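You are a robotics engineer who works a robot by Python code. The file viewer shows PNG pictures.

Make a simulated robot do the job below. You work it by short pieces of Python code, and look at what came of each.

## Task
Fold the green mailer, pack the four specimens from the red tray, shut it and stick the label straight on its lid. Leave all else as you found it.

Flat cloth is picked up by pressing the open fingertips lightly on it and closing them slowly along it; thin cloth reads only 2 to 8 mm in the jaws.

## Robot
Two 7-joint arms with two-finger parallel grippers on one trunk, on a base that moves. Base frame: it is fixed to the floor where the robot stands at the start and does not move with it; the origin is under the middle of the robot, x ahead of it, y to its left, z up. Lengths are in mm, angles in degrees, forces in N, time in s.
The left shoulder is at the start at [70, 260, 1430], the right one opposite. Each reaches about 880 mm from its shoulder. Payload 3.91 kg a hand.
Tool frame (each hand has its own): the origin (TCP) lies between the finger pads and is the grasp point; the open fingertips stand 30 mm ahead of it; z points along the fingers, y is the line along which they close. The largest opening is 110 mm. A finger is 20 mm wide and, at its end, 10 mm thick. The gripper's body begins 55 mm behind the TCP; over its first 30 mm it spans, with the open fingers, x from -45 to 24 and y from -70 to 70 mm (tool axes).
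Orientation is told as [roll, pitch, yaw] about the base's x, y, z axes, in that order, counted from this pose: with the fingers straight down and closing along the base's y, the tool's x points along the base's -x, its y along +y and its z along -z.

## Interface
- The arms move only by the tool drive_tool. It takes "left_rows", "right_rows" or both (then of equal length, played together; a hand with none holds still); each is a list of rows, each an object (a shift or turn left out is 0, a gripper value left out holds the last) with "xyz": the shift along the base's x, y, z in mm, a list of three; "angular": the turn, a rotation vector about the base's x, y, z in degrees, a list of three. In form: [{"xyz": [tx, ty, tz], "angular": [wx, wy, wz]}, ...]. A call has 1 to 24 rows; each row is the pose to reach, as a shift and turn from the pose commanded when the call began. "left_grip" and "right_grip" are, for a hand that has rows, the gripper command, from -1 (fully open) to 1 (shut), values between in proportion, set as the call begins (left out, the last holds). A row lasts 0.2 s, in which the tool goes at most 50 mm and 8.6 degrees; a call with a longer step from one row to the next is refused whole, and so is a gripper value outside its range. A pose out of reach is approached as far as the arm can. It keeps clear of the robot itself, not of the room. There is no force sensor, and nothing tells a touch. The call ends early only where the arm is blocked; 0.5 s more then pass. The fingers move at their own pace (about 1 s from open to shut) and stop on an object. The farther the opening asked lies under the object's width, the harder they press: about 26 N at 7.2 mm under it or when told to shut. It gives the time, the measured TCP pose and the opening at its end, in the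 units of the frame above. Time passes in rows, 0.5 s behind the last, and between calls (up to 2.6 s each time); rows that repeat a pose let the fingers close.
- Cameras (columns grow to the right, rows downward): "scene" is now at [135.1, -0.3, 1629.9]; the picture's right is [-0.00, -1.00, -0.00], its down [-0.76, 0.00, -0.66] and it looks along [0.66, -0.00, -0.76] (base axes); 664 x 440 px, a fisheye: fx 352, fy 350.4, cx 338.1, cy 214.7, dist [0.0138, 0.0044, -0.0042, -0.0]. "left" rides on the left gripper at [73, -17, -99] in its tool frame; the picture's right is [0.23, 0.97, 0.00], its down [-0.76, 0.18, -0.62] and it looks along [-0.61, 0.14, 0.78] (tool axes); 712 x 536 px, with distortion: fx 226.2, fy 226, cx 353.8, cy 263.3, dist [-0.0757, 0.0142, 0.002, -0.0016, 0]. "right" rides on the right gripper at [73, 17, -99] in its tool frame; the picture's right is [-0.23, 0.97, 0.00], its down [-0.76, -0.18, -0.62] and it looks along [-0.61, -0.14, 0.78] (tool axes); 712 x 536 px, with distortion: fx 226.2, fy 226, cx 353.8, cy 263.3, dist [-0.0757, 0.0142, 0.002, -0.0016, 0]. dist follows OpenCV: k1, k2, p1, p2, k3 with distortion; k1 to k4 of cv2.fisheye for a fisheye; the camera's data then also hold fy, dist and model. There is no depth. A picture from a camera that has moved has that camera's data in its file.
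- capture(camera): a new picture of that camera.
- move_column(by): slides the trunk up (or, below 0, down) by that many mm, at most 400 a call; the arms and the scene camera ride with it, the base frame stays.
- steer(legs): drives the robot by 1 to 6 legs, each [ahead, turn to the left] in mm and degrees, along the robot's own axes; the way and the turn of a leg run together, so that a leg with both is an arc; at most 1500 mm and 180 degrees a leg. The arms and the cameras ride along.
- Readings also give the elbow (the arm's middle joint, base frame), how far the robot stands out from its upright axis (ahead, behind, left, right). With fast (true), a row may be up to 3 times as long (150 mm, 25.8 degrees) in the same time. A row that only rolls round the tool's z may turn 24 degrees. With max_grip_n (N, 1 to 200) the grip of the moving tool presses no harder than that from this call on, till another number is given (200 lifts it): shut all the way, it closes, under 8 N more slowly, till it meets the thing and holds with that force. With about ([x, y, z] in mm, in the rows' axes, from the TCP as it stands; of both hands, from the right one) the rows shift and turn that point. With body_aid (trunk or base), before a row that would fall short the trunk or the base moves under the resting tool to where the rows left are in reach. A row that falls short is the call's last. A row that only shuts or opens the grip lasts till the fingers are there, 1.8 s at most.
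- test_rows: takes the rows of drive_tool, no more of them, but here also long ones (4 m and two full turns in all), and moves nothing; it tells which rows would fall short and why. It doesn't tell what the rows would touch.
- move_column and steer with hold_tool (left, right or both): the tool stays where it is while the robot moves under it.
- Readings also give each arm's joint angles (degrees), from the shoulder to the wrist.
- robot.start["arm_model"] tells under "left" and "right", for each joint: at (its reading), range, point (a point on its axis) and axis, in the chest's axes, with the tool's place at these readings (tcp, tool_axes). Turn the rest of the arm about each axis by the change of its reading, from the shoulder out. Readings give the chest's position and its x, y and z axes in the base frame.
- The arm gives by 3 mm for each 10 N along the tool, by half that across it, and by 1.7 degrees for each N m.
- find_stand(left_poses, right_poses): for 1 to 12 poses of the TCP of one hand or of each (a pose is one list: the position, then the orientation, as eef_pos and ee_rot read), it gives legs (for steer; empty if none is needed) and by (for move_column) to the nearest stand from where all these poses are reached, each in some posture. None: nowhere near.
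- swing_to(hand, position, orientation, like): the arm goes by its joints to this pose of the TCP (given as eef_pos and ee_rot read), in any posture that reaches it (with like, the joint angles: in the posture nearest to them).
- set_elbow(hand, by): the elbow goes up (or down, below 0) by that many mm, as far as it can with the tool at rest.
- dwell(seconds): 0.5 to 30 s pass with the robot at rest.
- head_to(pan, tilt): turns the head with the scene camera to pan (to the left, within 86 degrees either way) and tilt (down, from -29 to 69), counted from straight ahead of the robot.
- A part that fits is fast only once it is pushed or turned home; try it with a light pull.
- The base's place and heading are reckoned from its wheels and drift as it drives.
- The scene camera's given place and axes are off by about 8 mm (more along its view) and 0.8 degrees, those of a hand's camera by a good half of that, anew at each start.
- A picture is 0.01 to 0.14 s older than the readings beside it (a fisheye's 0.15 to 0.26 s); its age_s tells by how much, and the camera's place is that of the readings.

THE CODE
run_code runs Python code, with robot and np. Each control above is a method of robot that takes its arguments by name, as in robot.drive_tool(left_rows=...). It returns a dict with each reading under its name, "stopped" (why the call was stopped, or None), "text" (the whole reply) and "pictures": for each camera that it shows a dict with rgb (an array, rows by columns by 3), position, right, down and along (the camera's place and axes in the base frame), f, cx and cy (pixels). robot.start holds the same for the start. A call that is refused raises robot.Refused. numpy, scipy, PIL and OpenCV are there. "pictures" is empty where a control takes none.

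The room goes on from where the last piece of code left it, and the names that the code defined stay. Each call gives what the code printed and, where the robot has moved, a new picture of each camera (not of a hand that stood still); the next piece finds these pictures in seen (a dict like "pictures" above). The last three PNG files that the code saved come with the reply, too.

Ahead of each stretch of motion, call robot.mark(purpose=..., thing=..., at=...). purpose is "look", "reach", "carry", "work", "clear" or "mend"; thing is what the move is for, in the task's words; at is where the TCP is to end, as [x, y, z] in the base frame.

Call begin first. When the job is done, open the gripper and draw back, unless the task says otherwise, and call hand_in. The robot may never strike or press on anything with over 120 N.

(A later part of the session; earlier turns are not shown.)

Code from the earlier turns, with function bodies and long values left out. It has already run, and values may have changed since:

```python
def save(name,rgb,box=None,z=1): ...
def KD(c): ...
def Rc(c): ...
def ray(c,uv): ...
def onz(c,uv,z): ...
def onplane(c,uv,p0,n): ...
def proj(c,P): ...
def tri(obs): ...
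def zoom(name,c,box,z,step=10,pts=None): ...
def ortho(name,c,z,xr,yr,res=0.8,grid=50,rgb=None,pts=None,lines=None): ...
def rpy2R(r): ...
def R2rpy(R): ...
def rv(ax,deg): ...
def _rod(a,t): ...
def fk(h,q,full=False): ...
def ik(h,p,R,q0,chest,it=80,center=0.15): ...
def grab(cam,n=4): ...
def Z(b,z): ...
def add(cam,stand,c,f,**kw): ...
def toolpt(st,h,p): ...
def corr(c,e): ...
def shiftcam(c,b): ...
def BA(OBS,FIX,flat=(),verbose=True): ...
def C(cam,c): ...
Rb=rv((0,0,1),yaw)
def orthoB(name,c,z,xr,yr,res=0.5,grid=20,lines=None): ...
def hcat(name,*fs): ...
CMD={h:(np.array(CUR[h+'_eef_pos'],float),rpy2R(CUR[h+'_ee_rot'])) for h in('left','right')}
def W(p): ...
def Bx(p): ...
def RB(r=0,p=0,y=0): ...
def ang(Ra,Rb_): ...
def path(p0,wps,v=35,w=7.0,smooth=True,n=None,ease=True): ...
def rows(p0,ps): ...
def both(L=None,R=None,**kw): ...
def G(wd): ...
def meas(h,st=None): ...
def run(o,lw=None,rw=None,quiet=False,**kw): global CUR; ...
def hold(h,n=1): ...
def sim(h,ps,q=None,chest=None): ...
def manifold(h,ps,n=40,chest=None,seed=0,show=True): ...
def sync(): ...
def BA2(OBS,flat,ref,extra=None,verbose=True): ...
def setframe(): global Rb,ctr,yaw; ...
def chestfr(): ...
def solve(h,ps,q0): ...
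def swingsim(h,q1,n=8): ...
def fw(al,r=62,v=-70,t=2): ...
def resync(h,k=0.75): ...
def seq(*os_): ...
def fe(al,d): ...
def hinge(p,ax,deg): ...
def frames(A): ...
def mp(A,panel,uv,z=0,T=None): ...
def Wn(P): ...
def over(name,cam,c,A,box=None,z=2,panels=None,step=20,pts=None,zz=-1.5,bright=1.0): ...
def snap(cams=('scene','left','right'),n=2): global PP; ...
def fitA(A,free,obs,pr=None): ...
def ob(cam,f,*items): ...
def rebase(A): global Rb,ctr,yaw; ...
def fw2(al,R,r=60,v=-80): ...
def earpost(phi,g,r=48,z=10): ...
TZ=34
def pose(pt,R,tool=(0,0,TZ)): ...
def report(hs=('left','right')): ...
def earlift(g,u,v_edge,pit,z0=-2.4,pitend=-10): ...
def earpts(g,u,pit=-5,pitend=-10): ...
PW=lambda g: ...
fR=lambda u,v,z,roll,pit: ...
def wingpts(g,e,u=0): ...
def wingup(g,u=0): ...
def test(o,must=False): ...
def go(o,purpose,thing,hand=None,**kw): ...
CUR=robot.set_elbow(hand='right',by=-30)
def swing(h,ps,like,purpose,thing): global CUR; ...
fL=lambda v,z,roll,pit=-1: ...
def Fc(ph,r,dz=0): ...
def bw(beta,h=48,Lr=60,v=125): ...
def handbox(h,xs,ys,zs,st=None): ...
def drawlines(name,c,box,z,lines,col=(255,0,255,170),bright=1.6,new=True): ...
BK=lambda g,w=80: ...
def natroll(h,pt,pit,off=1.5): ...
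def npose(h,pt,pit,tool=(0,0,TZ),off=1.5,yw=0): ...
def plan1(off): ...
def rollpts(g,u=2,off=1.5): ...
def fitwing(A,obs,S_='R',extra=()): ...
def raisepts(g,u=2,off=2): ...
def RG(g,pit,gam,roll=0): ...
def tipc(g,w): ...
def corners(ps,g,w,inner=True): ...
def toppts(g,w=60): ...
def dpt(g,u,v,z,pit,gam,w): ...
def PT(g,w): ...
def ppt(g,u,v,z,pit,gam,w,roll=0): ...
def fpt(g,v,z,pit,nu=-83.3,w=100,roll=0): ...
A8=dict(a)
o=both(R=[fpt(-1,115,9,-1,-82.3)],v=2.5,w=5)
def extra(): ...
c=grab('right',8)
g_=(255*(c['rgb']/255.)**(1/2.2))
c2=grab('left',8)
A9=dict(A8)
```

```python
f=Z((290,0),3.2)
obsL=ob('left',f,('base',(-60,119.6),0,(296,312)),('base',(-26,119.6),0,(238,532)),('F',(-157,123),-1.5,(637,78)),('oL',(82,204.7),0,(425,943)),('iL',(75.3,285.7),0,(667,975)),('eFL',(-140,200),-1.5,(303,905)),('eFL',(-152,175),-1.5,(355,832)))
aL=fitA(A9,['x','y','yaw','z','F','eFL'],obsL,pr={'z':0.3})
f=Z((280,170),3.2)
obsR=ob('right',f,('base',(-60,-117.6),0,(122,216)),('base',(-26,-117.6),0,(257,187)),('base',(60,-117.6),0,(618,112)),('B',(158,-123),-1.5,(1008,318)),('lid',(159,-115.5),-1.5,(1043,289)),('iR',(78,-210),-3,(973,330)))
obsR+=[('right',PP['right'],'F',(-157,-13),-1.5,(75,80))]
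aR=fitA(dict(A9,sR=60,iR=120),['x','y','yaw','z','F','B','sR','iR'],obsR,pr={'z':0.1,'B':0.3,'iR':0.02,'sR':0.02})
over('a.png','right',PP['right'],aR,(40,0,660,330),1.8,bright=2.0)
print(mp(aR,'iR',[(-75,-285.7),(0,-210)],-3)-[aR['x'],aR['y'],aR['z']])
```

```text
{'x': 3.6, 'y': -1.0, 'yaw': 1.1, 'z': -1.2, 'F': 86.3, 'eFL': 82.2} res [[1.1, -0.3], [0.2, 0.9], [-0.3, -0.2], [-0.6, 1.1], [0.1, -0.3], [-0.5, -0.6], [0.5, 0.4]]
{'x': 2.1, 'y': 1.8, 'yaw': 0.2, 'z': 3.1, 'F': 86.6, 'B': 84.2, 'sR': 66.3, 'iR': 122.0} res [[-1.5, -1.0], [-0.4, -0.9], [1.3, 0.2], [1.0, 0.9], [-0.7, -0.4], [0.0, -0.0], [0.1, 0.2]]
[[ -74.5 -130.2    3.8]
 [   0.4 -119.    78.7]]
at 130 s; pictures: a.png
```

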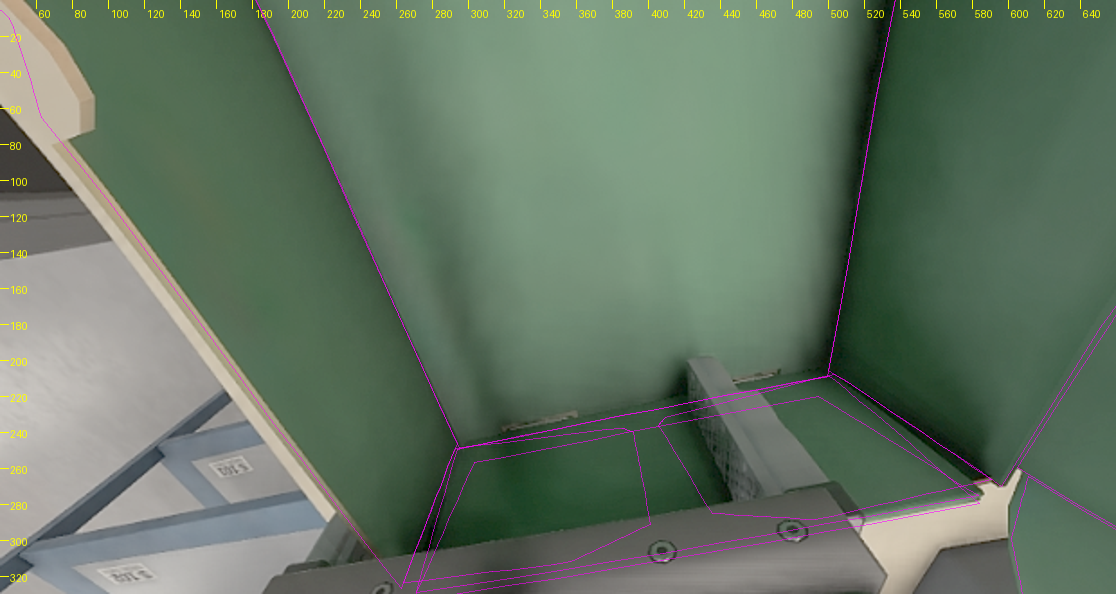

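```python
def ept(g,u,v,z,pit,gam,w,roll=0): return pose((u,g*v,z),RG(g,pit,gam,roll),(-10,-g*w/2,TZ))
s1=both(R=[ept(-1,10,123.5,13,-1,86,100),ept(-1,7,123.5,17,-2,60,100),ept(-1,7,123,19,-4,25,100)],v=14,w=8)
for p in s1['right']: print(corners(p,-1,100,True)[[2]].round(0).tolist(),corners(p,-1,100,False)[[0,2]].round(0).tolist())
w2=[ept(-1,10,122,20,-8,15,85),ept(-1,19,120,22,-17,4,48),ept(-1,26,118,24,-24,0,18),ept(-1,29,117,24.5,-27,0,9)]
r2=path(s1['right'][-1],w2,v=13,w=7)
for p in r2: print(Bx(p[0]+p[1]@[0,0,TZ]).round(0))
test(s1);test({'right':s1['right']+r2});sim('right',s1['right']+r2)
```

```text
[[11.0, -124.0, 12.0]] [[-90.0, -109.0, 10.0], [-89.0, -129.0, 10.0]]
[[10.0, -122.0, 14.0]] [[-92.0, -120.0, 12.0], [-88.0, -139.0, 12.0]]
[[10.0, -123.0, 16.0]] [[-92.0, -133.0, 13.0], [-86.0, -152.0, 13.0]]
[[8.0, -123.0, 16.0]] [[-91.0, -147.0, 13.0], [-83.0, -165.0, 14.0]]
[[7.0, -123.0, 17.0]] [[-89.0, -159.0, 14.0], [-78.0, -176.0, 14.0]]
[[5.0, -123.0, 18.0]] [[-85.0, -171.0, 14.0], [-72.0, -186.0, 15.0]]
[[5.0, -123.0, 18.0]] [[-78.0, -182.0, 14.0], [-63.0, -195.0, 15.0]]
[[6.0, -123.0, 19.0]] [[-69.0, -192.0, 15.0], [-53.0, -204.0, 16.0]]
[[7.0, -123.0, 19.0]] [[-59.0, -201.0, 15.0], [-41.0, -211.0, 16.0]]
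[[7.0, -123.0, 19.0]] [[-53.0, -205.0, 15.0], [-35.0, -214.0, 16.0]]
[ -19. -164.   17.]
[ -12. -161.   17.]
[  -4. -157.   18.]
[   4. -148.   18.]
[  11. -138.   19.]
[  17. -127.   20.]
[  20. -121.   20.]
10 rows: every row is in reach
17 rows: every row is in reach
right end q [ 13.   3. -25.  87.  -7. -71.  20.] min margin 17 max err 0.0
at 130 s; pictures: scene
```

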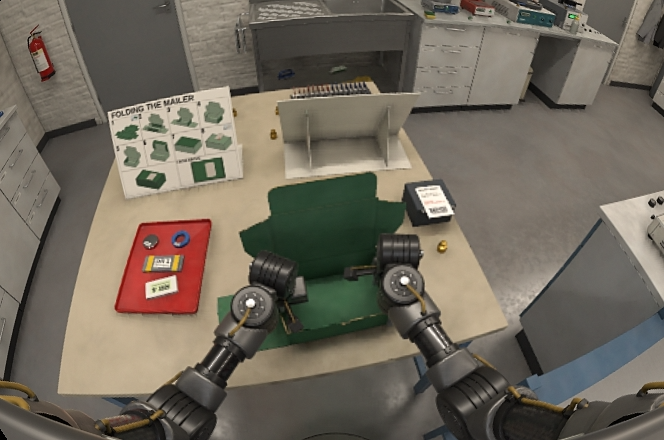

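```python
go(s1,'work','right side wall of the mailer')
o={'right':path(CMD['right'],w2,v=10,w=6)}
go(o,'work','right side wall of the mailer',rw=0,max_grip_n=11)
report(['left']);extra()
snap(n=4)
over('a.png','right',PP['right'],dict(aR,F=84,sR=62,iR=118),(150,0,560,330),2.5,bright=2.0)
save('c.png',(255*(PP['left']['rgb']/255.)**(1/2.0)),(0,150,200,400),4)
```

```text
10 rows: every row is in reach
right tip(box) [ -21.5 -161.    15.6] rpy [  1.4  -3.5 -24.9] err [ 1.8  3.2 -1.3] 0.4 w 101.2 q [18, -4, -12, 81, -1, -95, 25]
8 rows: every row is in reach
right tip(box) [  19.6 -120.7   19.8] rpy [  0.2 -27.1  -0.1] err [-0.5  0.7 -0.2] 0.2 w 59.7 q [13, 3, -24, 87, -7, -71, 20]
left tip(box) [ 15.4 119.9   2.4] rpy [ -0.4 -10.5   0.5] err [ 4.  -2.8  9.3] 0.7 w 2.6 q [13, 0, -27, 86, 8, -90, 33]
extra {} []
at 138 s; pictures: scene, right, a.png, c.png
```

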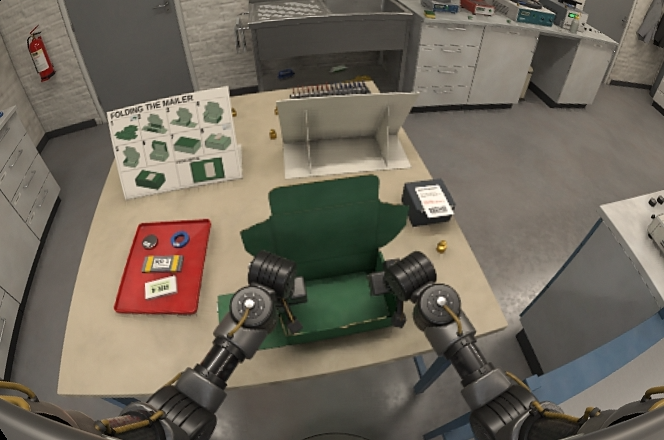

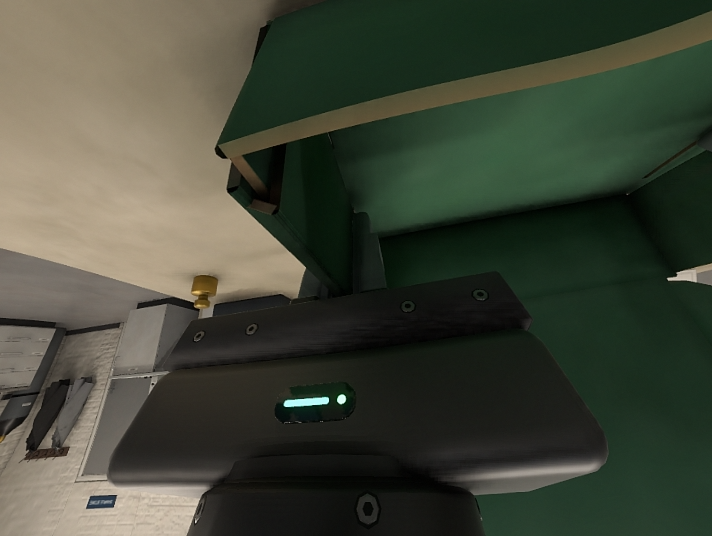

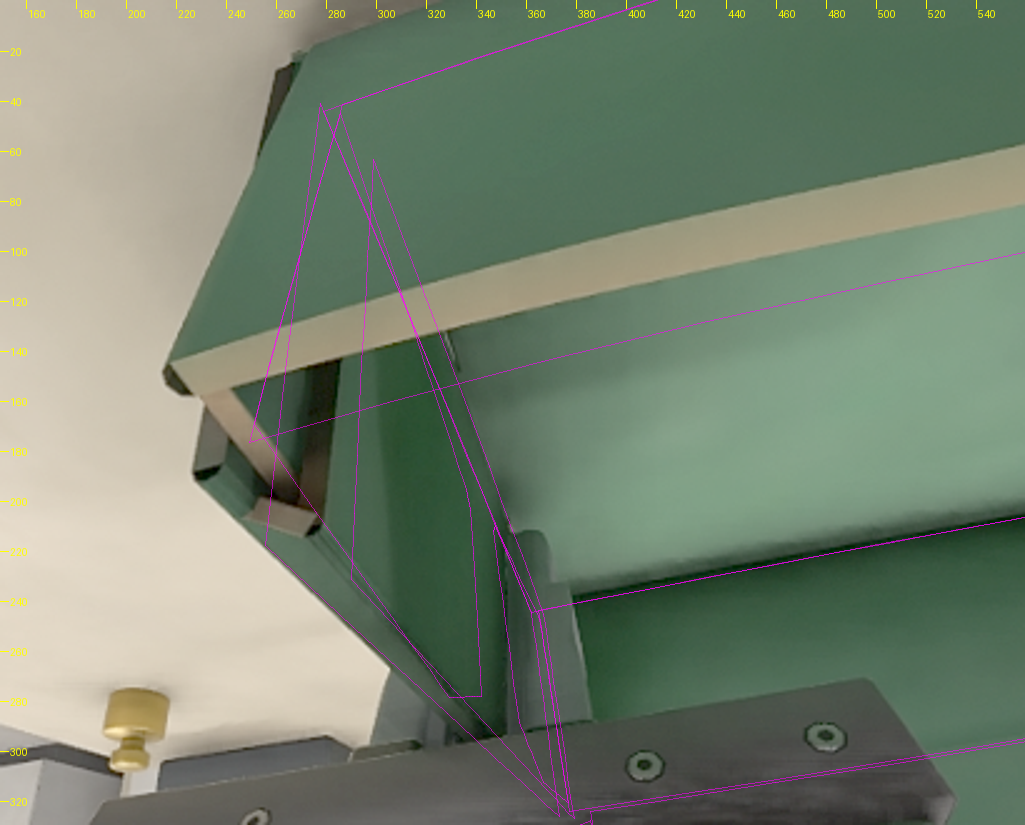

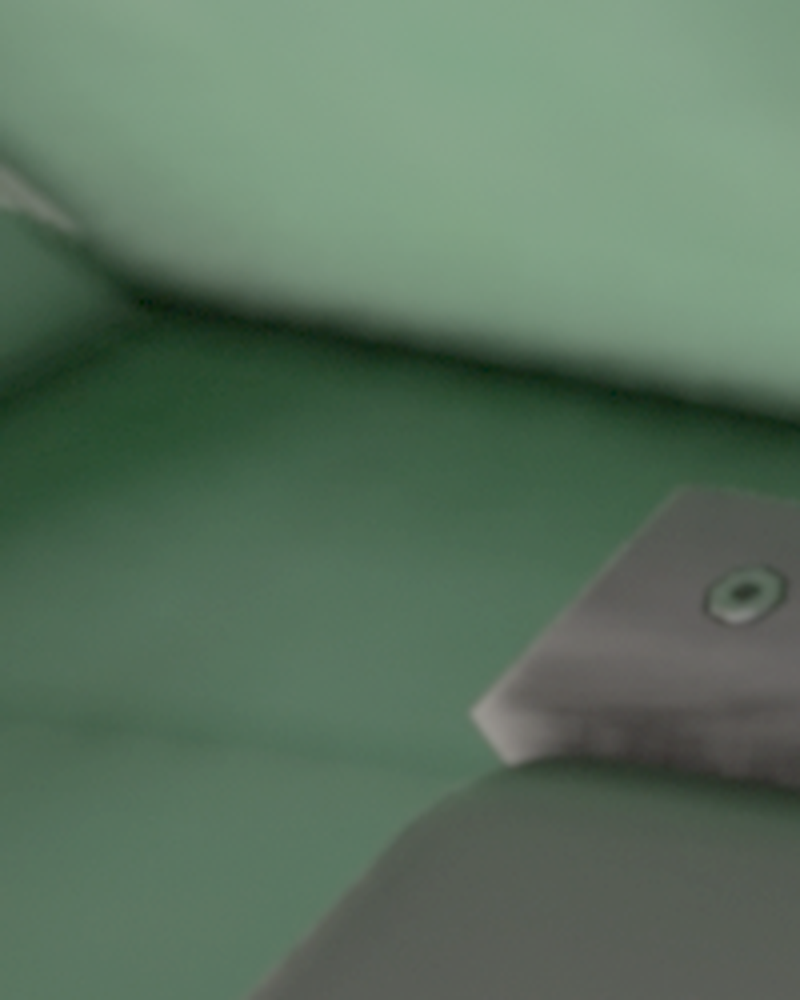

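```python
def now():
    global CUR
    r=robot.capture(camera='scene')
    if 'right_width' in r: CUR=r
    report()
now();extra()
snap(n=6)
save('a.png',(255*(PP['right']['rgb']/255.)**(1/2.2)),(200,110,380,260),6)
save('b.png',(255*(PP['left']['rgb']/255.)**(1/2.0)),(0,160,70,250),10)
f=Z((150,0),2.5)
obsR=ob('right',f,('F',(-157,-123),-3,(168,362)),('F',(-157,-123),0,(192,394)),('F',(-81,-123),-3,(312,46)))
obsR+=[('right',PP['right'],'base',(81,123),0,(627,192)),('right',PP['right'],'B',(158,123),-1.5,(668,279))]
aR=fitA(dict(aR,F=84),['x','y','yaw','z','F','B'],obsR,pr={'z':0.1,'B':0.2})
over('c.png','right',PP['right'],dict(aR,sR=90,iR=90,oR=90),(200,110,380,260),6,bright=2.2,zz=-1.5)
```

```text
left tip(box) [ 15.4 119.9   2.4] rpy [ -0.4 -10.5   0.5] err [ 4.  -2.8  9.3] 0.7 w 2.6 q [13, 0, -27, 86, 8, -90, 33]
right tip(box) [  19.6 -120.7   19.8] rpy [  0.2 -27.1  -0.1] err [-0.5  0.7 -0.2] 0.2 w 59.7 q [13, 3, -24, 87, -7, -71, 20]
extra {} []
{'x': -1.0, 'y': -1.1, 'yaw': -0.8, 'z': 2.2, 'F': 84.0, 'B': 79.9} res [[-0.9, -1.7], [2.3, 2.0], [-0.5, 0.1], [0.2, 1.8], [-0.1, -2.9]]
at 138 s; pictures: a.png, b.png, c.png
```

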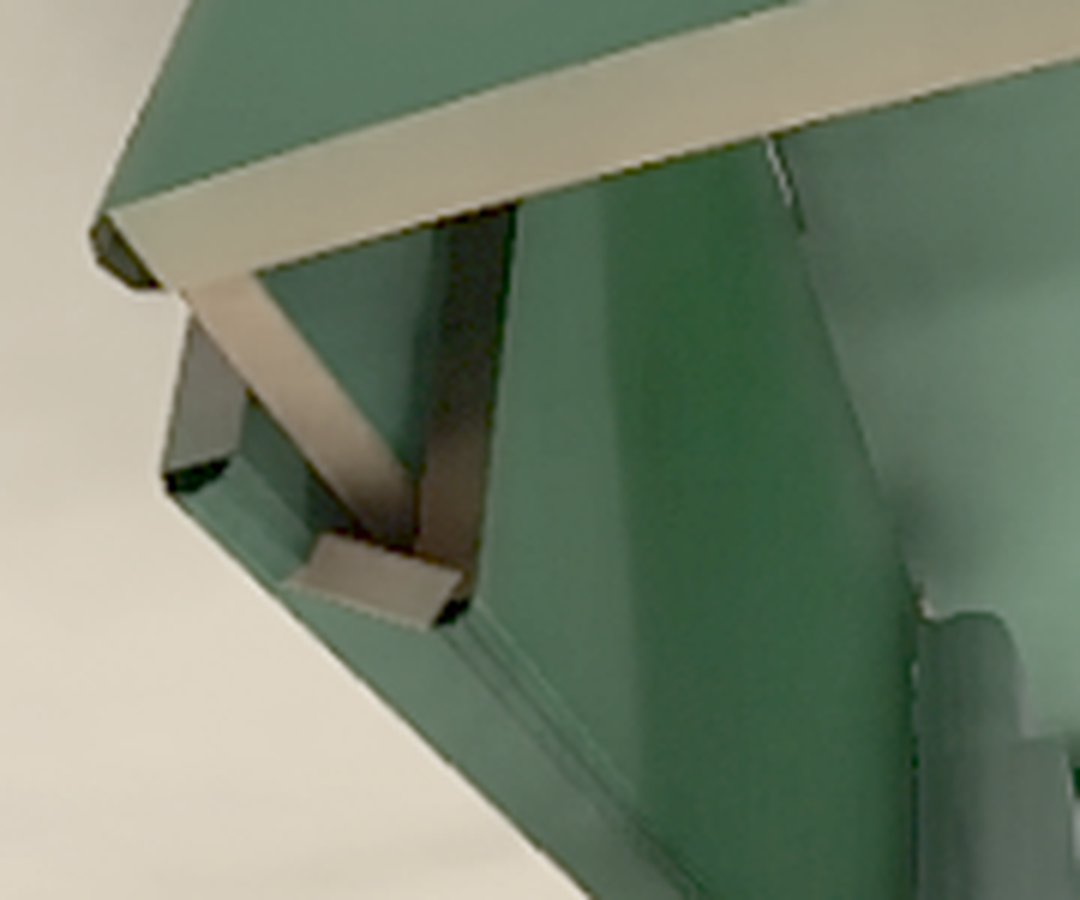

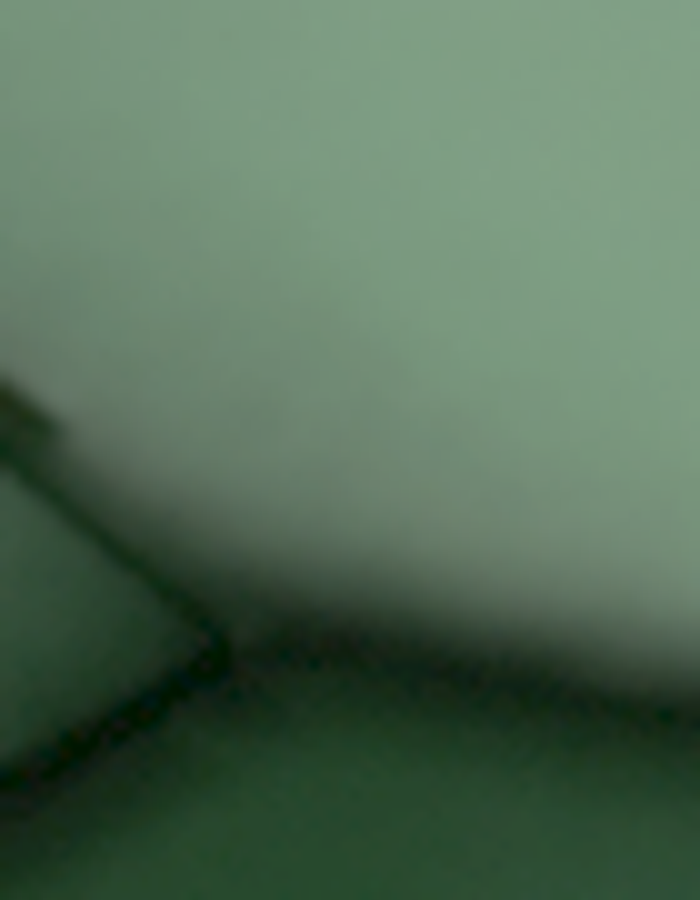

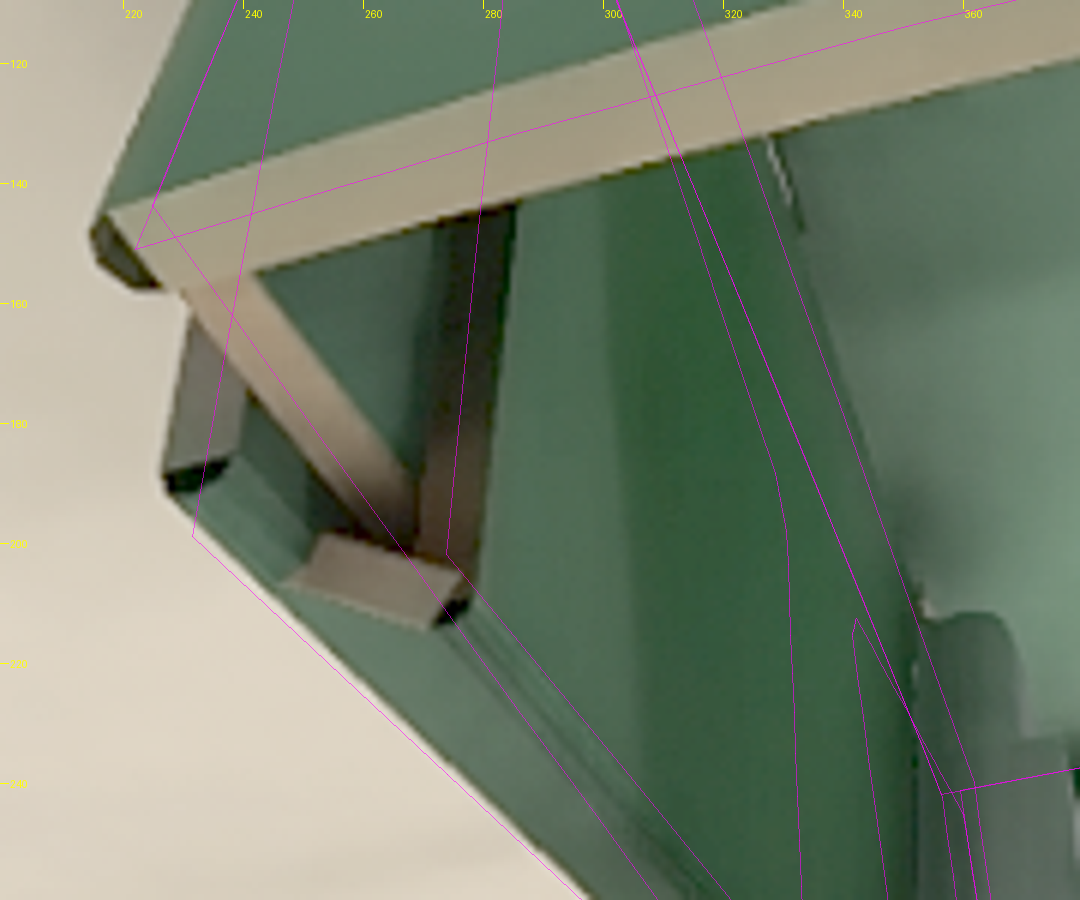

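```python
p,R=CMD['right']
o=both(R=[(p+[0,0,-17],R)],v=4,w=6)
go(o,'work','right side wall of the mailer')
extra()
snap(n=6)
save('a.png',(255*(PP['right']['rgb']/255.)**(1/2.2)),(160,100,400,300),4.5)
save('b.png',(255*(PP['left']['rgb']/255.)**(1/2.0)),(0,160,70,250),10)
```

```text
6 rows: every row is in reach
right tip(box) [  21.8 -124.7   14.2] rpy [ -0.2 -27.6  -0.7] err [ 1.4 -2.9 11. ] 1.0 w 9.1 q [14, 3, -26, 85, -5, -70, 20]
extra {} []
at 140 s; pictures: scene, right, a.png, b.png
```

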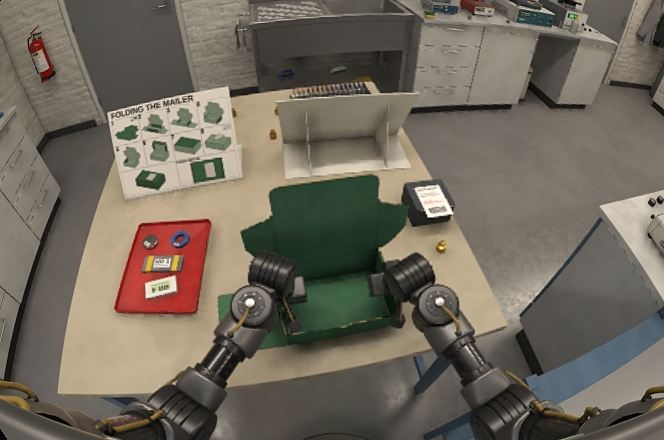

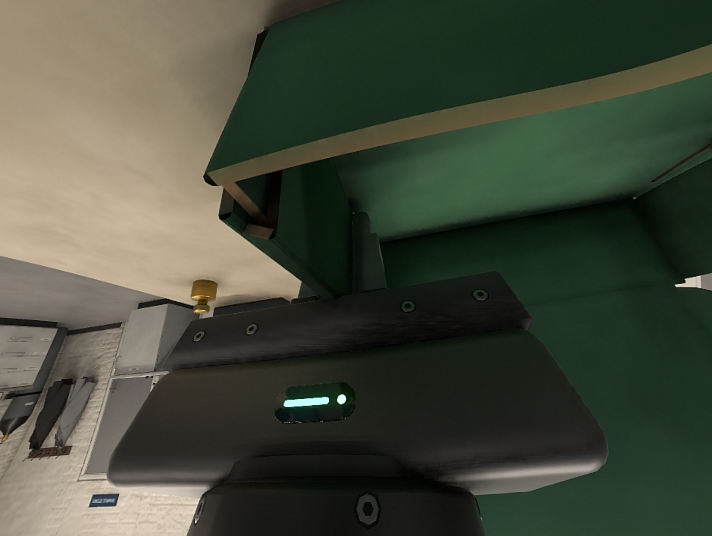

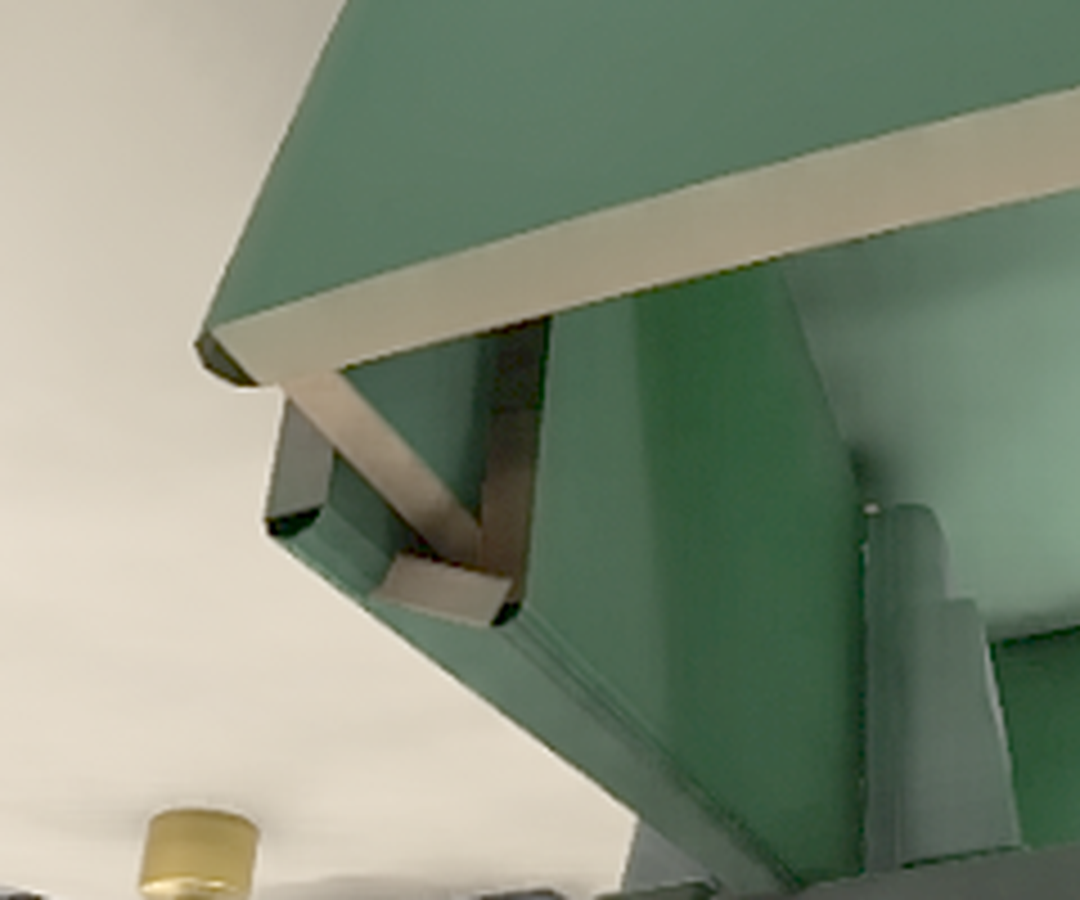

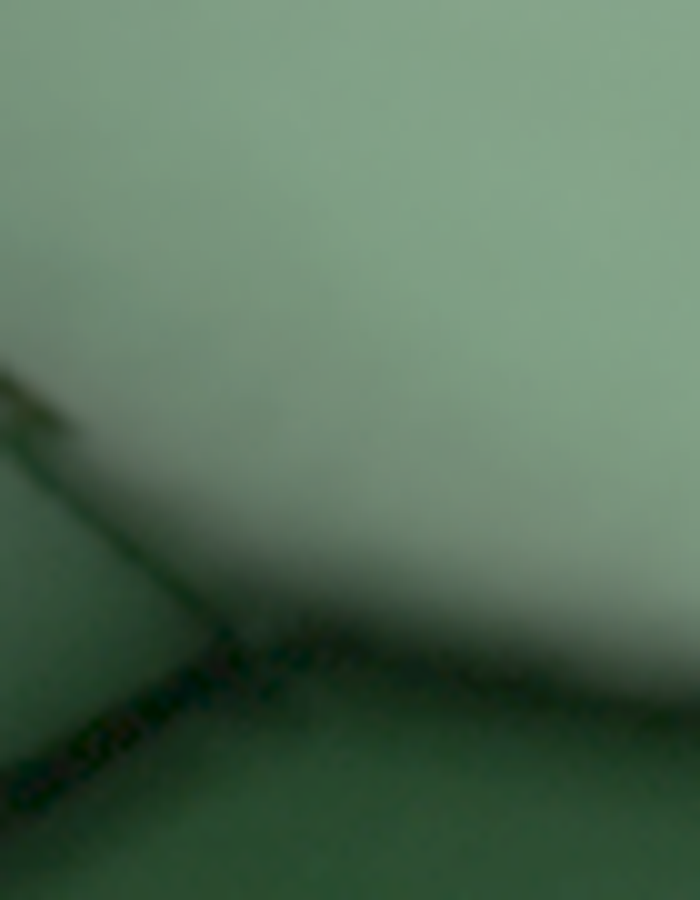

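```python
A9=dict(aL,F=84,B=82)
over('a.png','left',PP['left'],A9,(290,0,560,330),3.2,bright=1.6,panels=['base','F','eFL','eBL','oL','iL'])
over('c.png','scene',PP['scene'],dict(A9,x=0,y=-1,yaw=-0.5,z=0),(230,170,450,360),5,bright=1.7)
save('b.png',(255*(PP['left']['rgb']/255.)**(1/1.6)),None,1.3)
report()
```

```text
left tip(box) [ 15.3 120.2   2.4] rpy [ -0.2 -10.4   0.6] err [ 3.9 -2.5  9.3] 0.5 w 2.1 q [13, 0, -27, 86, 8, -90, 33]
right tip(box) [  21.8 -124.7   14.2] rpy [ -0.2 -27.6  -0.7] err [ 1.4 -2.9 11. ] 1.0 w 9.1 q [14, 3, -26, 85, -5, -70, 20]
at 140 s; pictures: a.png, c.png, b.png
```

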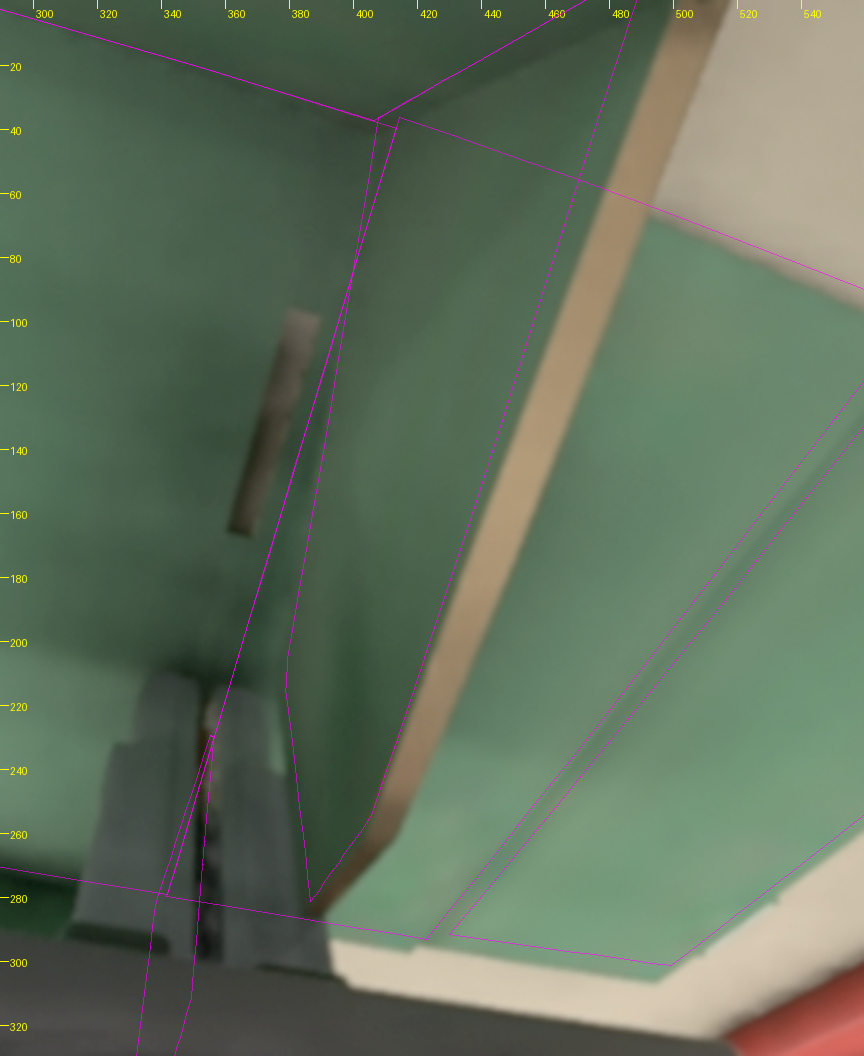

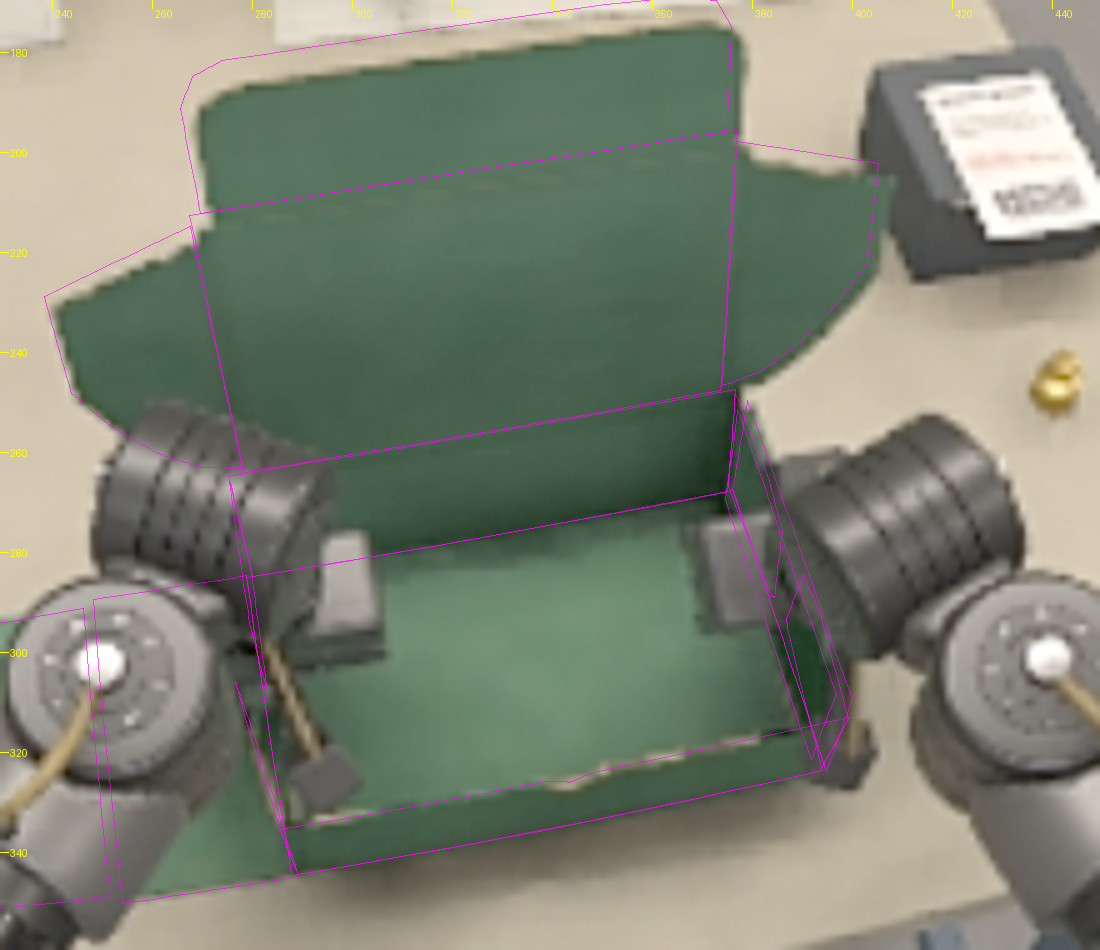

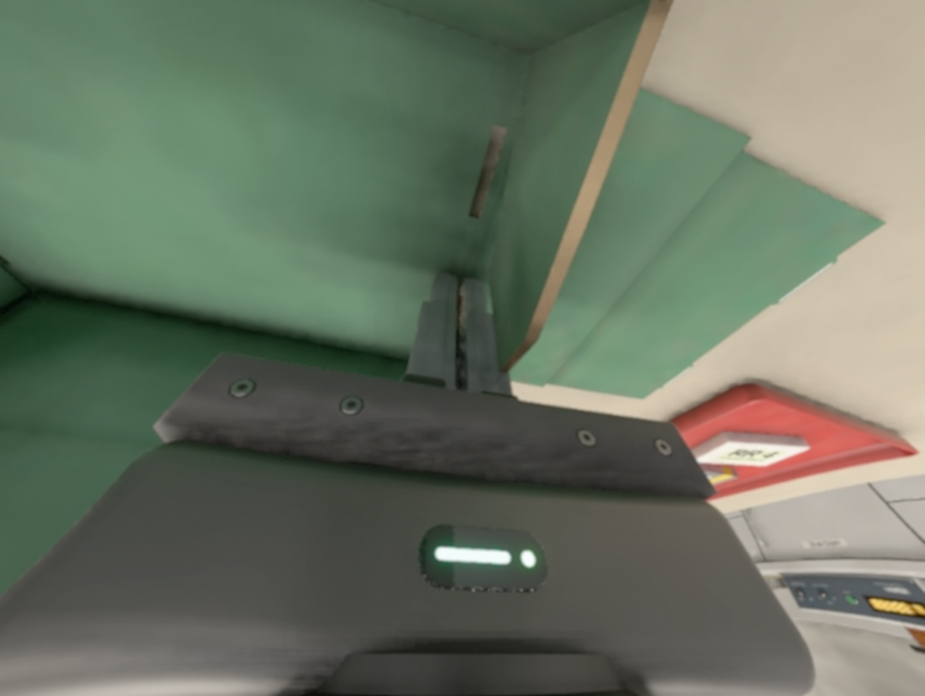

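```python
f=Z((160,100),4.5)
cR=C('right',PP['right'])
def onu(c,px,u):
    d=np.ravel(ray(c,np.array(px)));o=Bx(c['position']);d=Rb.T@d;return o+d*(u-o[0])/d[0]
for u in (-78,-80):
  print(u,[onu(cR,f(*p),u).round(1).tolist() for p in [(400,555),(512,578),(490,622),(372,598)]])
  print('  inner',[onu(cR,f(*p),u).round(1).tolist() for p in [(484,565),(527,590),(495,330),(550,318)]])
  print('  outer',[onu(cR,f(*p),u-4).round(1).tolist() for p in [(268,520),(322,505),(290,400)]])
f=Z((290,0),3.2)
obsL=ob('left',f,('base',(-60,119.6),0,(304,314)),('base',(-26,119.6),0,(241,532)),('oL',(82,204.7),0,(415,952)),('iL',(75.3,285.7),0,(657,982)),('eFL',(-140,200),-1.5,(315,916)),('eFL',(-152,175),-1.5,(382,830)))
obsL+=[('left',PP['left'],'eFL',(-155,123),-1.5,(505,-3))]
aL=fitA(A9,['x','y','yaw','z','F','eFL'],obsL,pr={'z':0.3})
print(mp(aL,'eFL',[(-85,196),(-140,200),(-152,175)],-1.5).round(1),mp(dict(aL,B=84),'eBL',[(85,196),(140,200),(152,175)],-1.5).round(1))
```

```text
-78 [[-78.0, -127.5, 72.8], [-78.0, -121.6, 75.6], [-78.0, -122.5, 77.6], [-78.0, -128.8, 74.8]]
  inner [[-78.0, -123.0, 74.5], [-78.0, -120.8, 76.4], [-78.0, -123.5, 59.9], [-78.0, -120.3, 60.2]]
  outer [[-82.0, -131.5, 72.4], [-82.0, -128.7, 72.4], [-82.0, -131.5, 65.4]]
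-80 [[-80.0, -125.9, 74.5], [-80.0, -120.3, 77.1], [-80.0, -121.2, 79.0], [-80.0, -127.1, 76.4]]
  inner [[-80.0, -121.7, 76.1], [-80.0, -119.6, 77.9], [-80.0, -122.1, 62.4], [-80.0, -119.2, 62.6]]
  outer [[-84.0, -129.4, 74.4], [-84.0, -126.8, 74.4], [-84.0, -129.4, 67.8]]
{'x': 0.9, 'y': -1.5, 'yaw': -0.4, 'z': -0.1, 'F': 83.9, 'eFL': 81.5} res [[0.2, -0.2], [-0.6, 1.4], [0.1, -0.6], [-0.1, -0.8], [0.0, -0.7], [-0.0, 0.5], [0.1, -0.0]]
[[ -7.8 132.4  10. ]
 [ -9.7 133.   65.2]
 [-35.6 129.4  74.5]] [[ 10.6 121.4  10. ]
 [ 12.3 121.4  65.1]
 [ 38.5 121.2  74.4]]
at 140 s; pictures: none, as the robot has not moved
```

```python
o=both(L=[pose((16,121.5,11),RB(0,-11))+(9,),pose((15,121.5,12.5),RB(0,-25))],v=10,w=6)
go(o,'reach','left ears of the mailer',lw=40,max_grip_n=200)
snap(['left'])
over('a.png','left',PP['left'],aL,(250,100,520,330),3.5,bright=1.6,panels=['base','F','eFL','eBL','oL','iL'])
```

```text
6 rows: every row is in reach
left tip(box) [ 15.6 120.6  11.1] rpy [  0.1 -25.3   0.1] err [ 0.4 -1.  -1.5] 0.4 w 40.4 q [16, 12, -51, 93, 17, -82, 46]
at 142 s; pictures: scene, left, a.png
```

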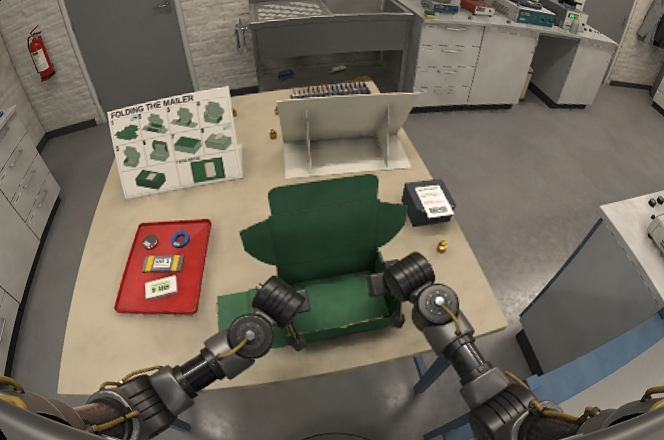

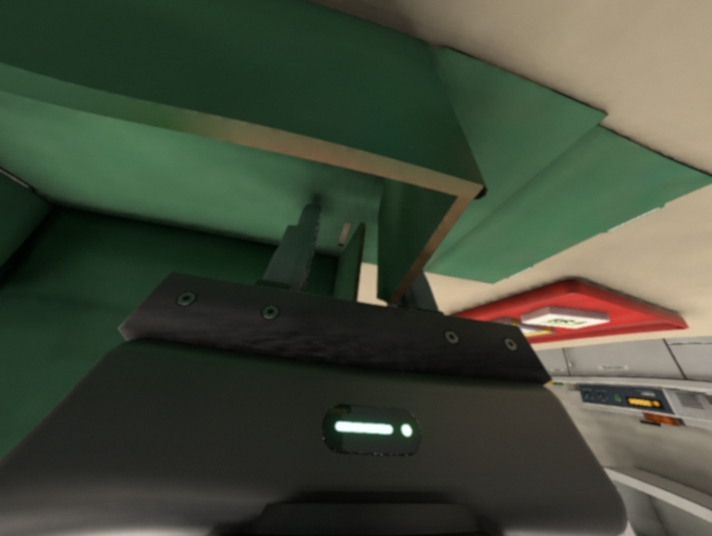

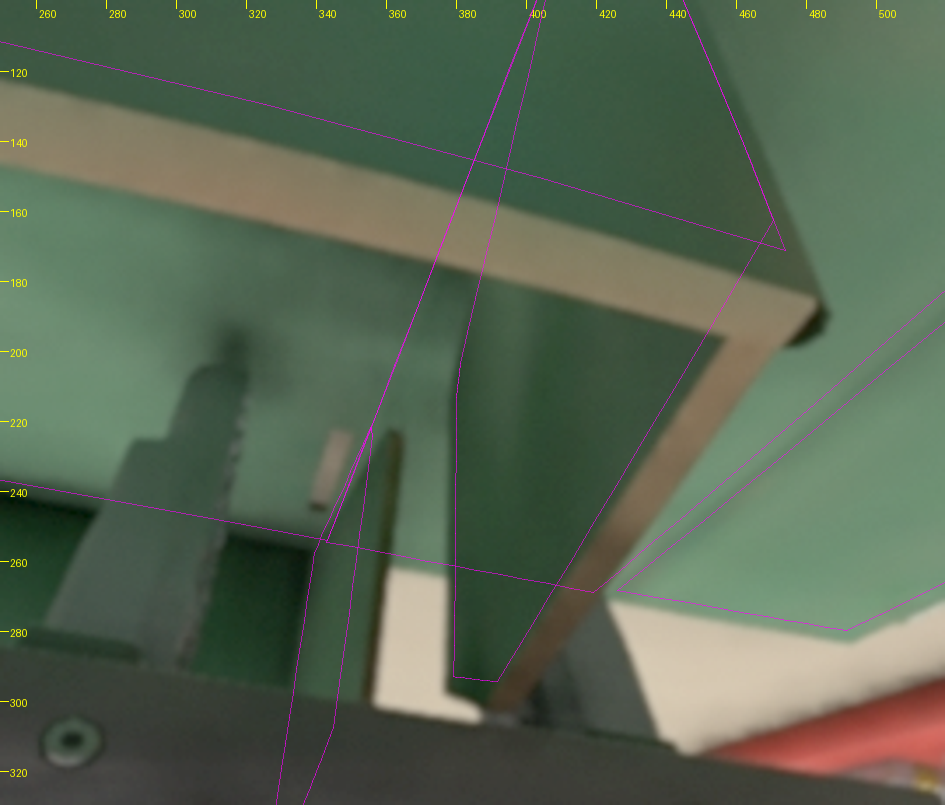

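```python
go(hold('left',1),'work','left ears of the mailer',lw=0)
o=both(L=[pose((15,121.5,-1),RB(0,-25))],v=3.5,w=6)
go(o,'work','front and back walls of the mailer')
report(['right']);extra()
snap(n=6)
save('a.png',(255*(PP['right']['rgb']/255.)**(1/2.2)),(160,100,400,300),4.5)
save('b.png',(255*(PP['left']['rgb']/255.)**(1/2.0)),(0,140,100,260),8)
```

```text
1 rows: every row is in reach
left tip(box) [ 14.  121.4  11.3] rpy [ -0.2 -25.5   0.1] err [-1.3  0.  -1.3] 0.5 w 2.3 q [16, 13, -51, 93, 17, -81, 46]
5 rows: every row is in reach
left tip(box) [ 14.9 120.1   6.4] rpy [ -0.2 -24.7   0.1] err [ 0.1 -1.4  7.5] 0.4 w 2.9 q [15, 12, -49, 92, 13, -81, 49]
right tip(box) [  21.4 -122.7   12.8] rpy [ -0.1 -27.   -0.4] err [ 1.3 -1.1  9.8] 0.4 w 9.3 q [14, 3, -25, 85, -6, -70, 20]
extra {} []
at 144 s; pictures: scene, left, a.png, b.png
```

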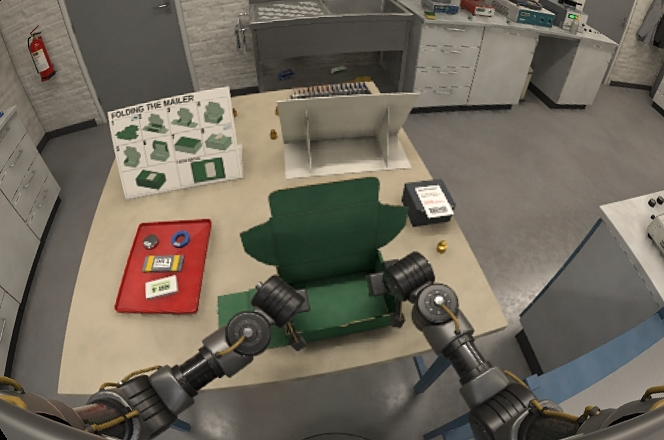

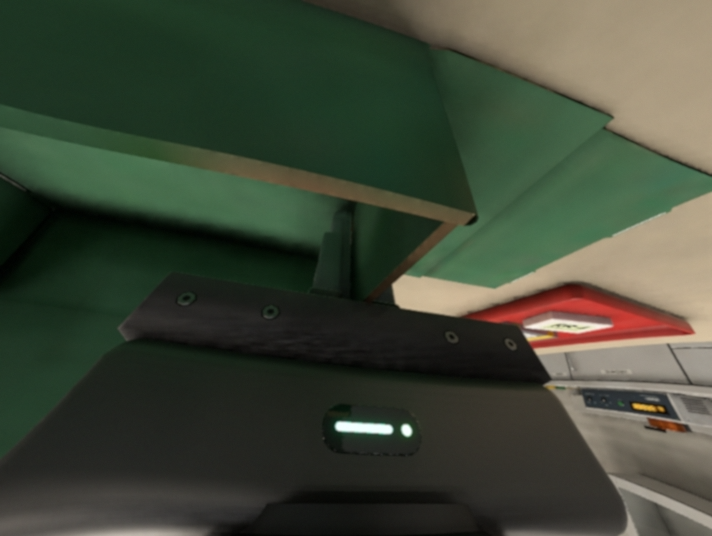

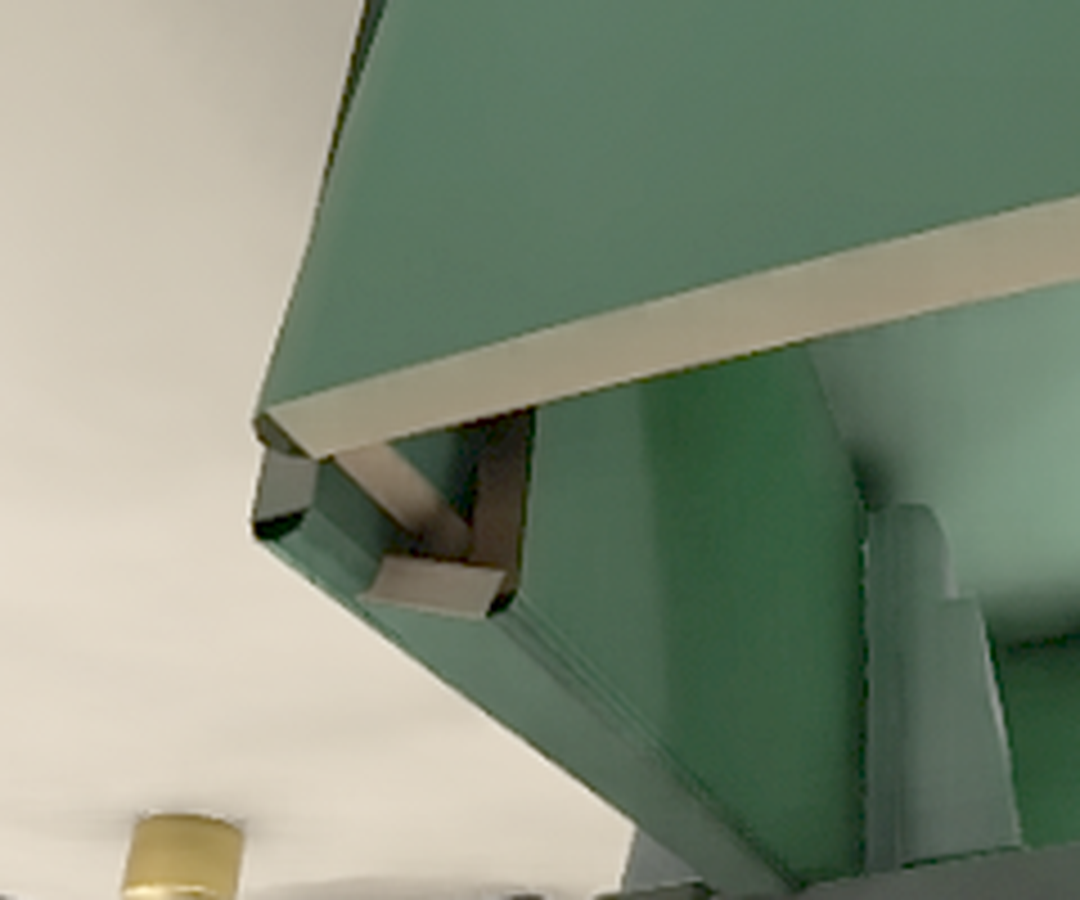

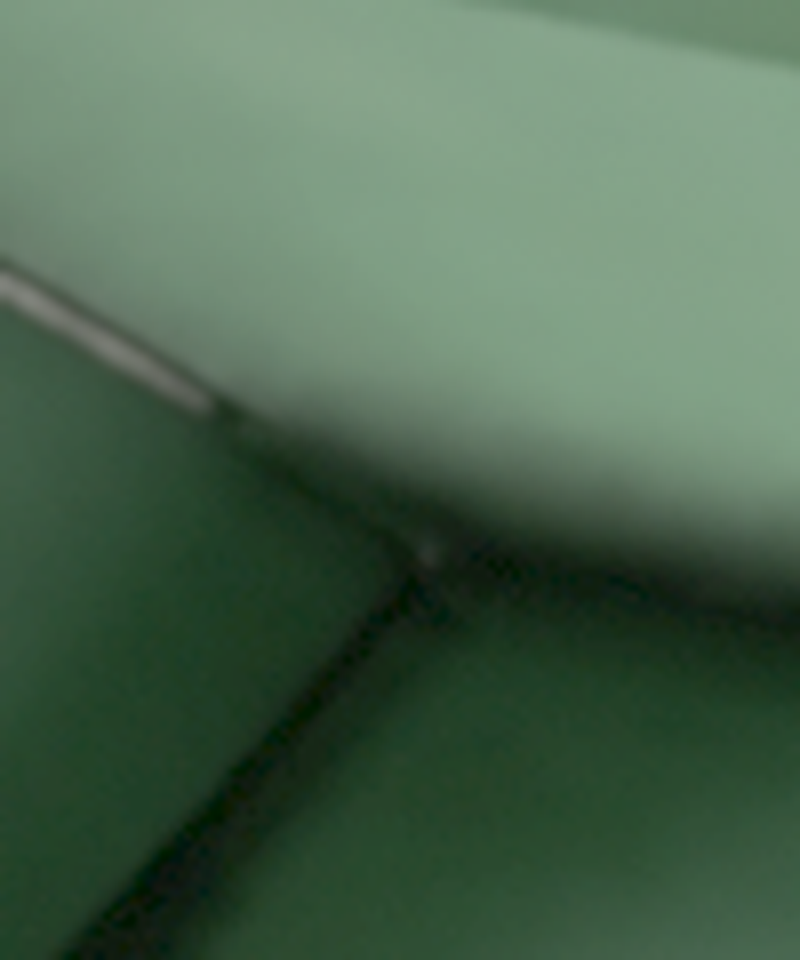

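```python
p,R=CMD['right']
o=both(L=[pose((15,121,-4),RB(0,-25))],R=[(p+[0,0,-6]+Rb@[0,-0.5,0],R)],v=2,w=6)
go(o,'work','right side wall of the mailer',hand='right')
extra()
snap(n=6)
save('a.png',(255*(PP['right']['rgb']/255.)**(1/2.2)),(160,100,400,300),4.5)
save('b.png',(255*(PP['left']['rgb']/255.)**(1/2.0)),(0,140,100,260),8)
```

```text
5 rows: every row is in reach
left tip(box) [ 15.2 120.1   4.5] rpy [ -0.4 -24.2   0.2] err [ 0.6 -0.7  8.7] 0.9 w 2.8 q [15, 11, -47, 91, 12, -81, 48]
right tip(box) [  22.4 -121.6   10.9] rpy [ -0.3 -26.7  -0.6] err [ 2.5  0.8 14. ] 0.8 w 9.5 q [14, 3, -25, 84, -6, -70, 20]
extra {} []
at 145 s; pictures: scene, a.png, b.png
```

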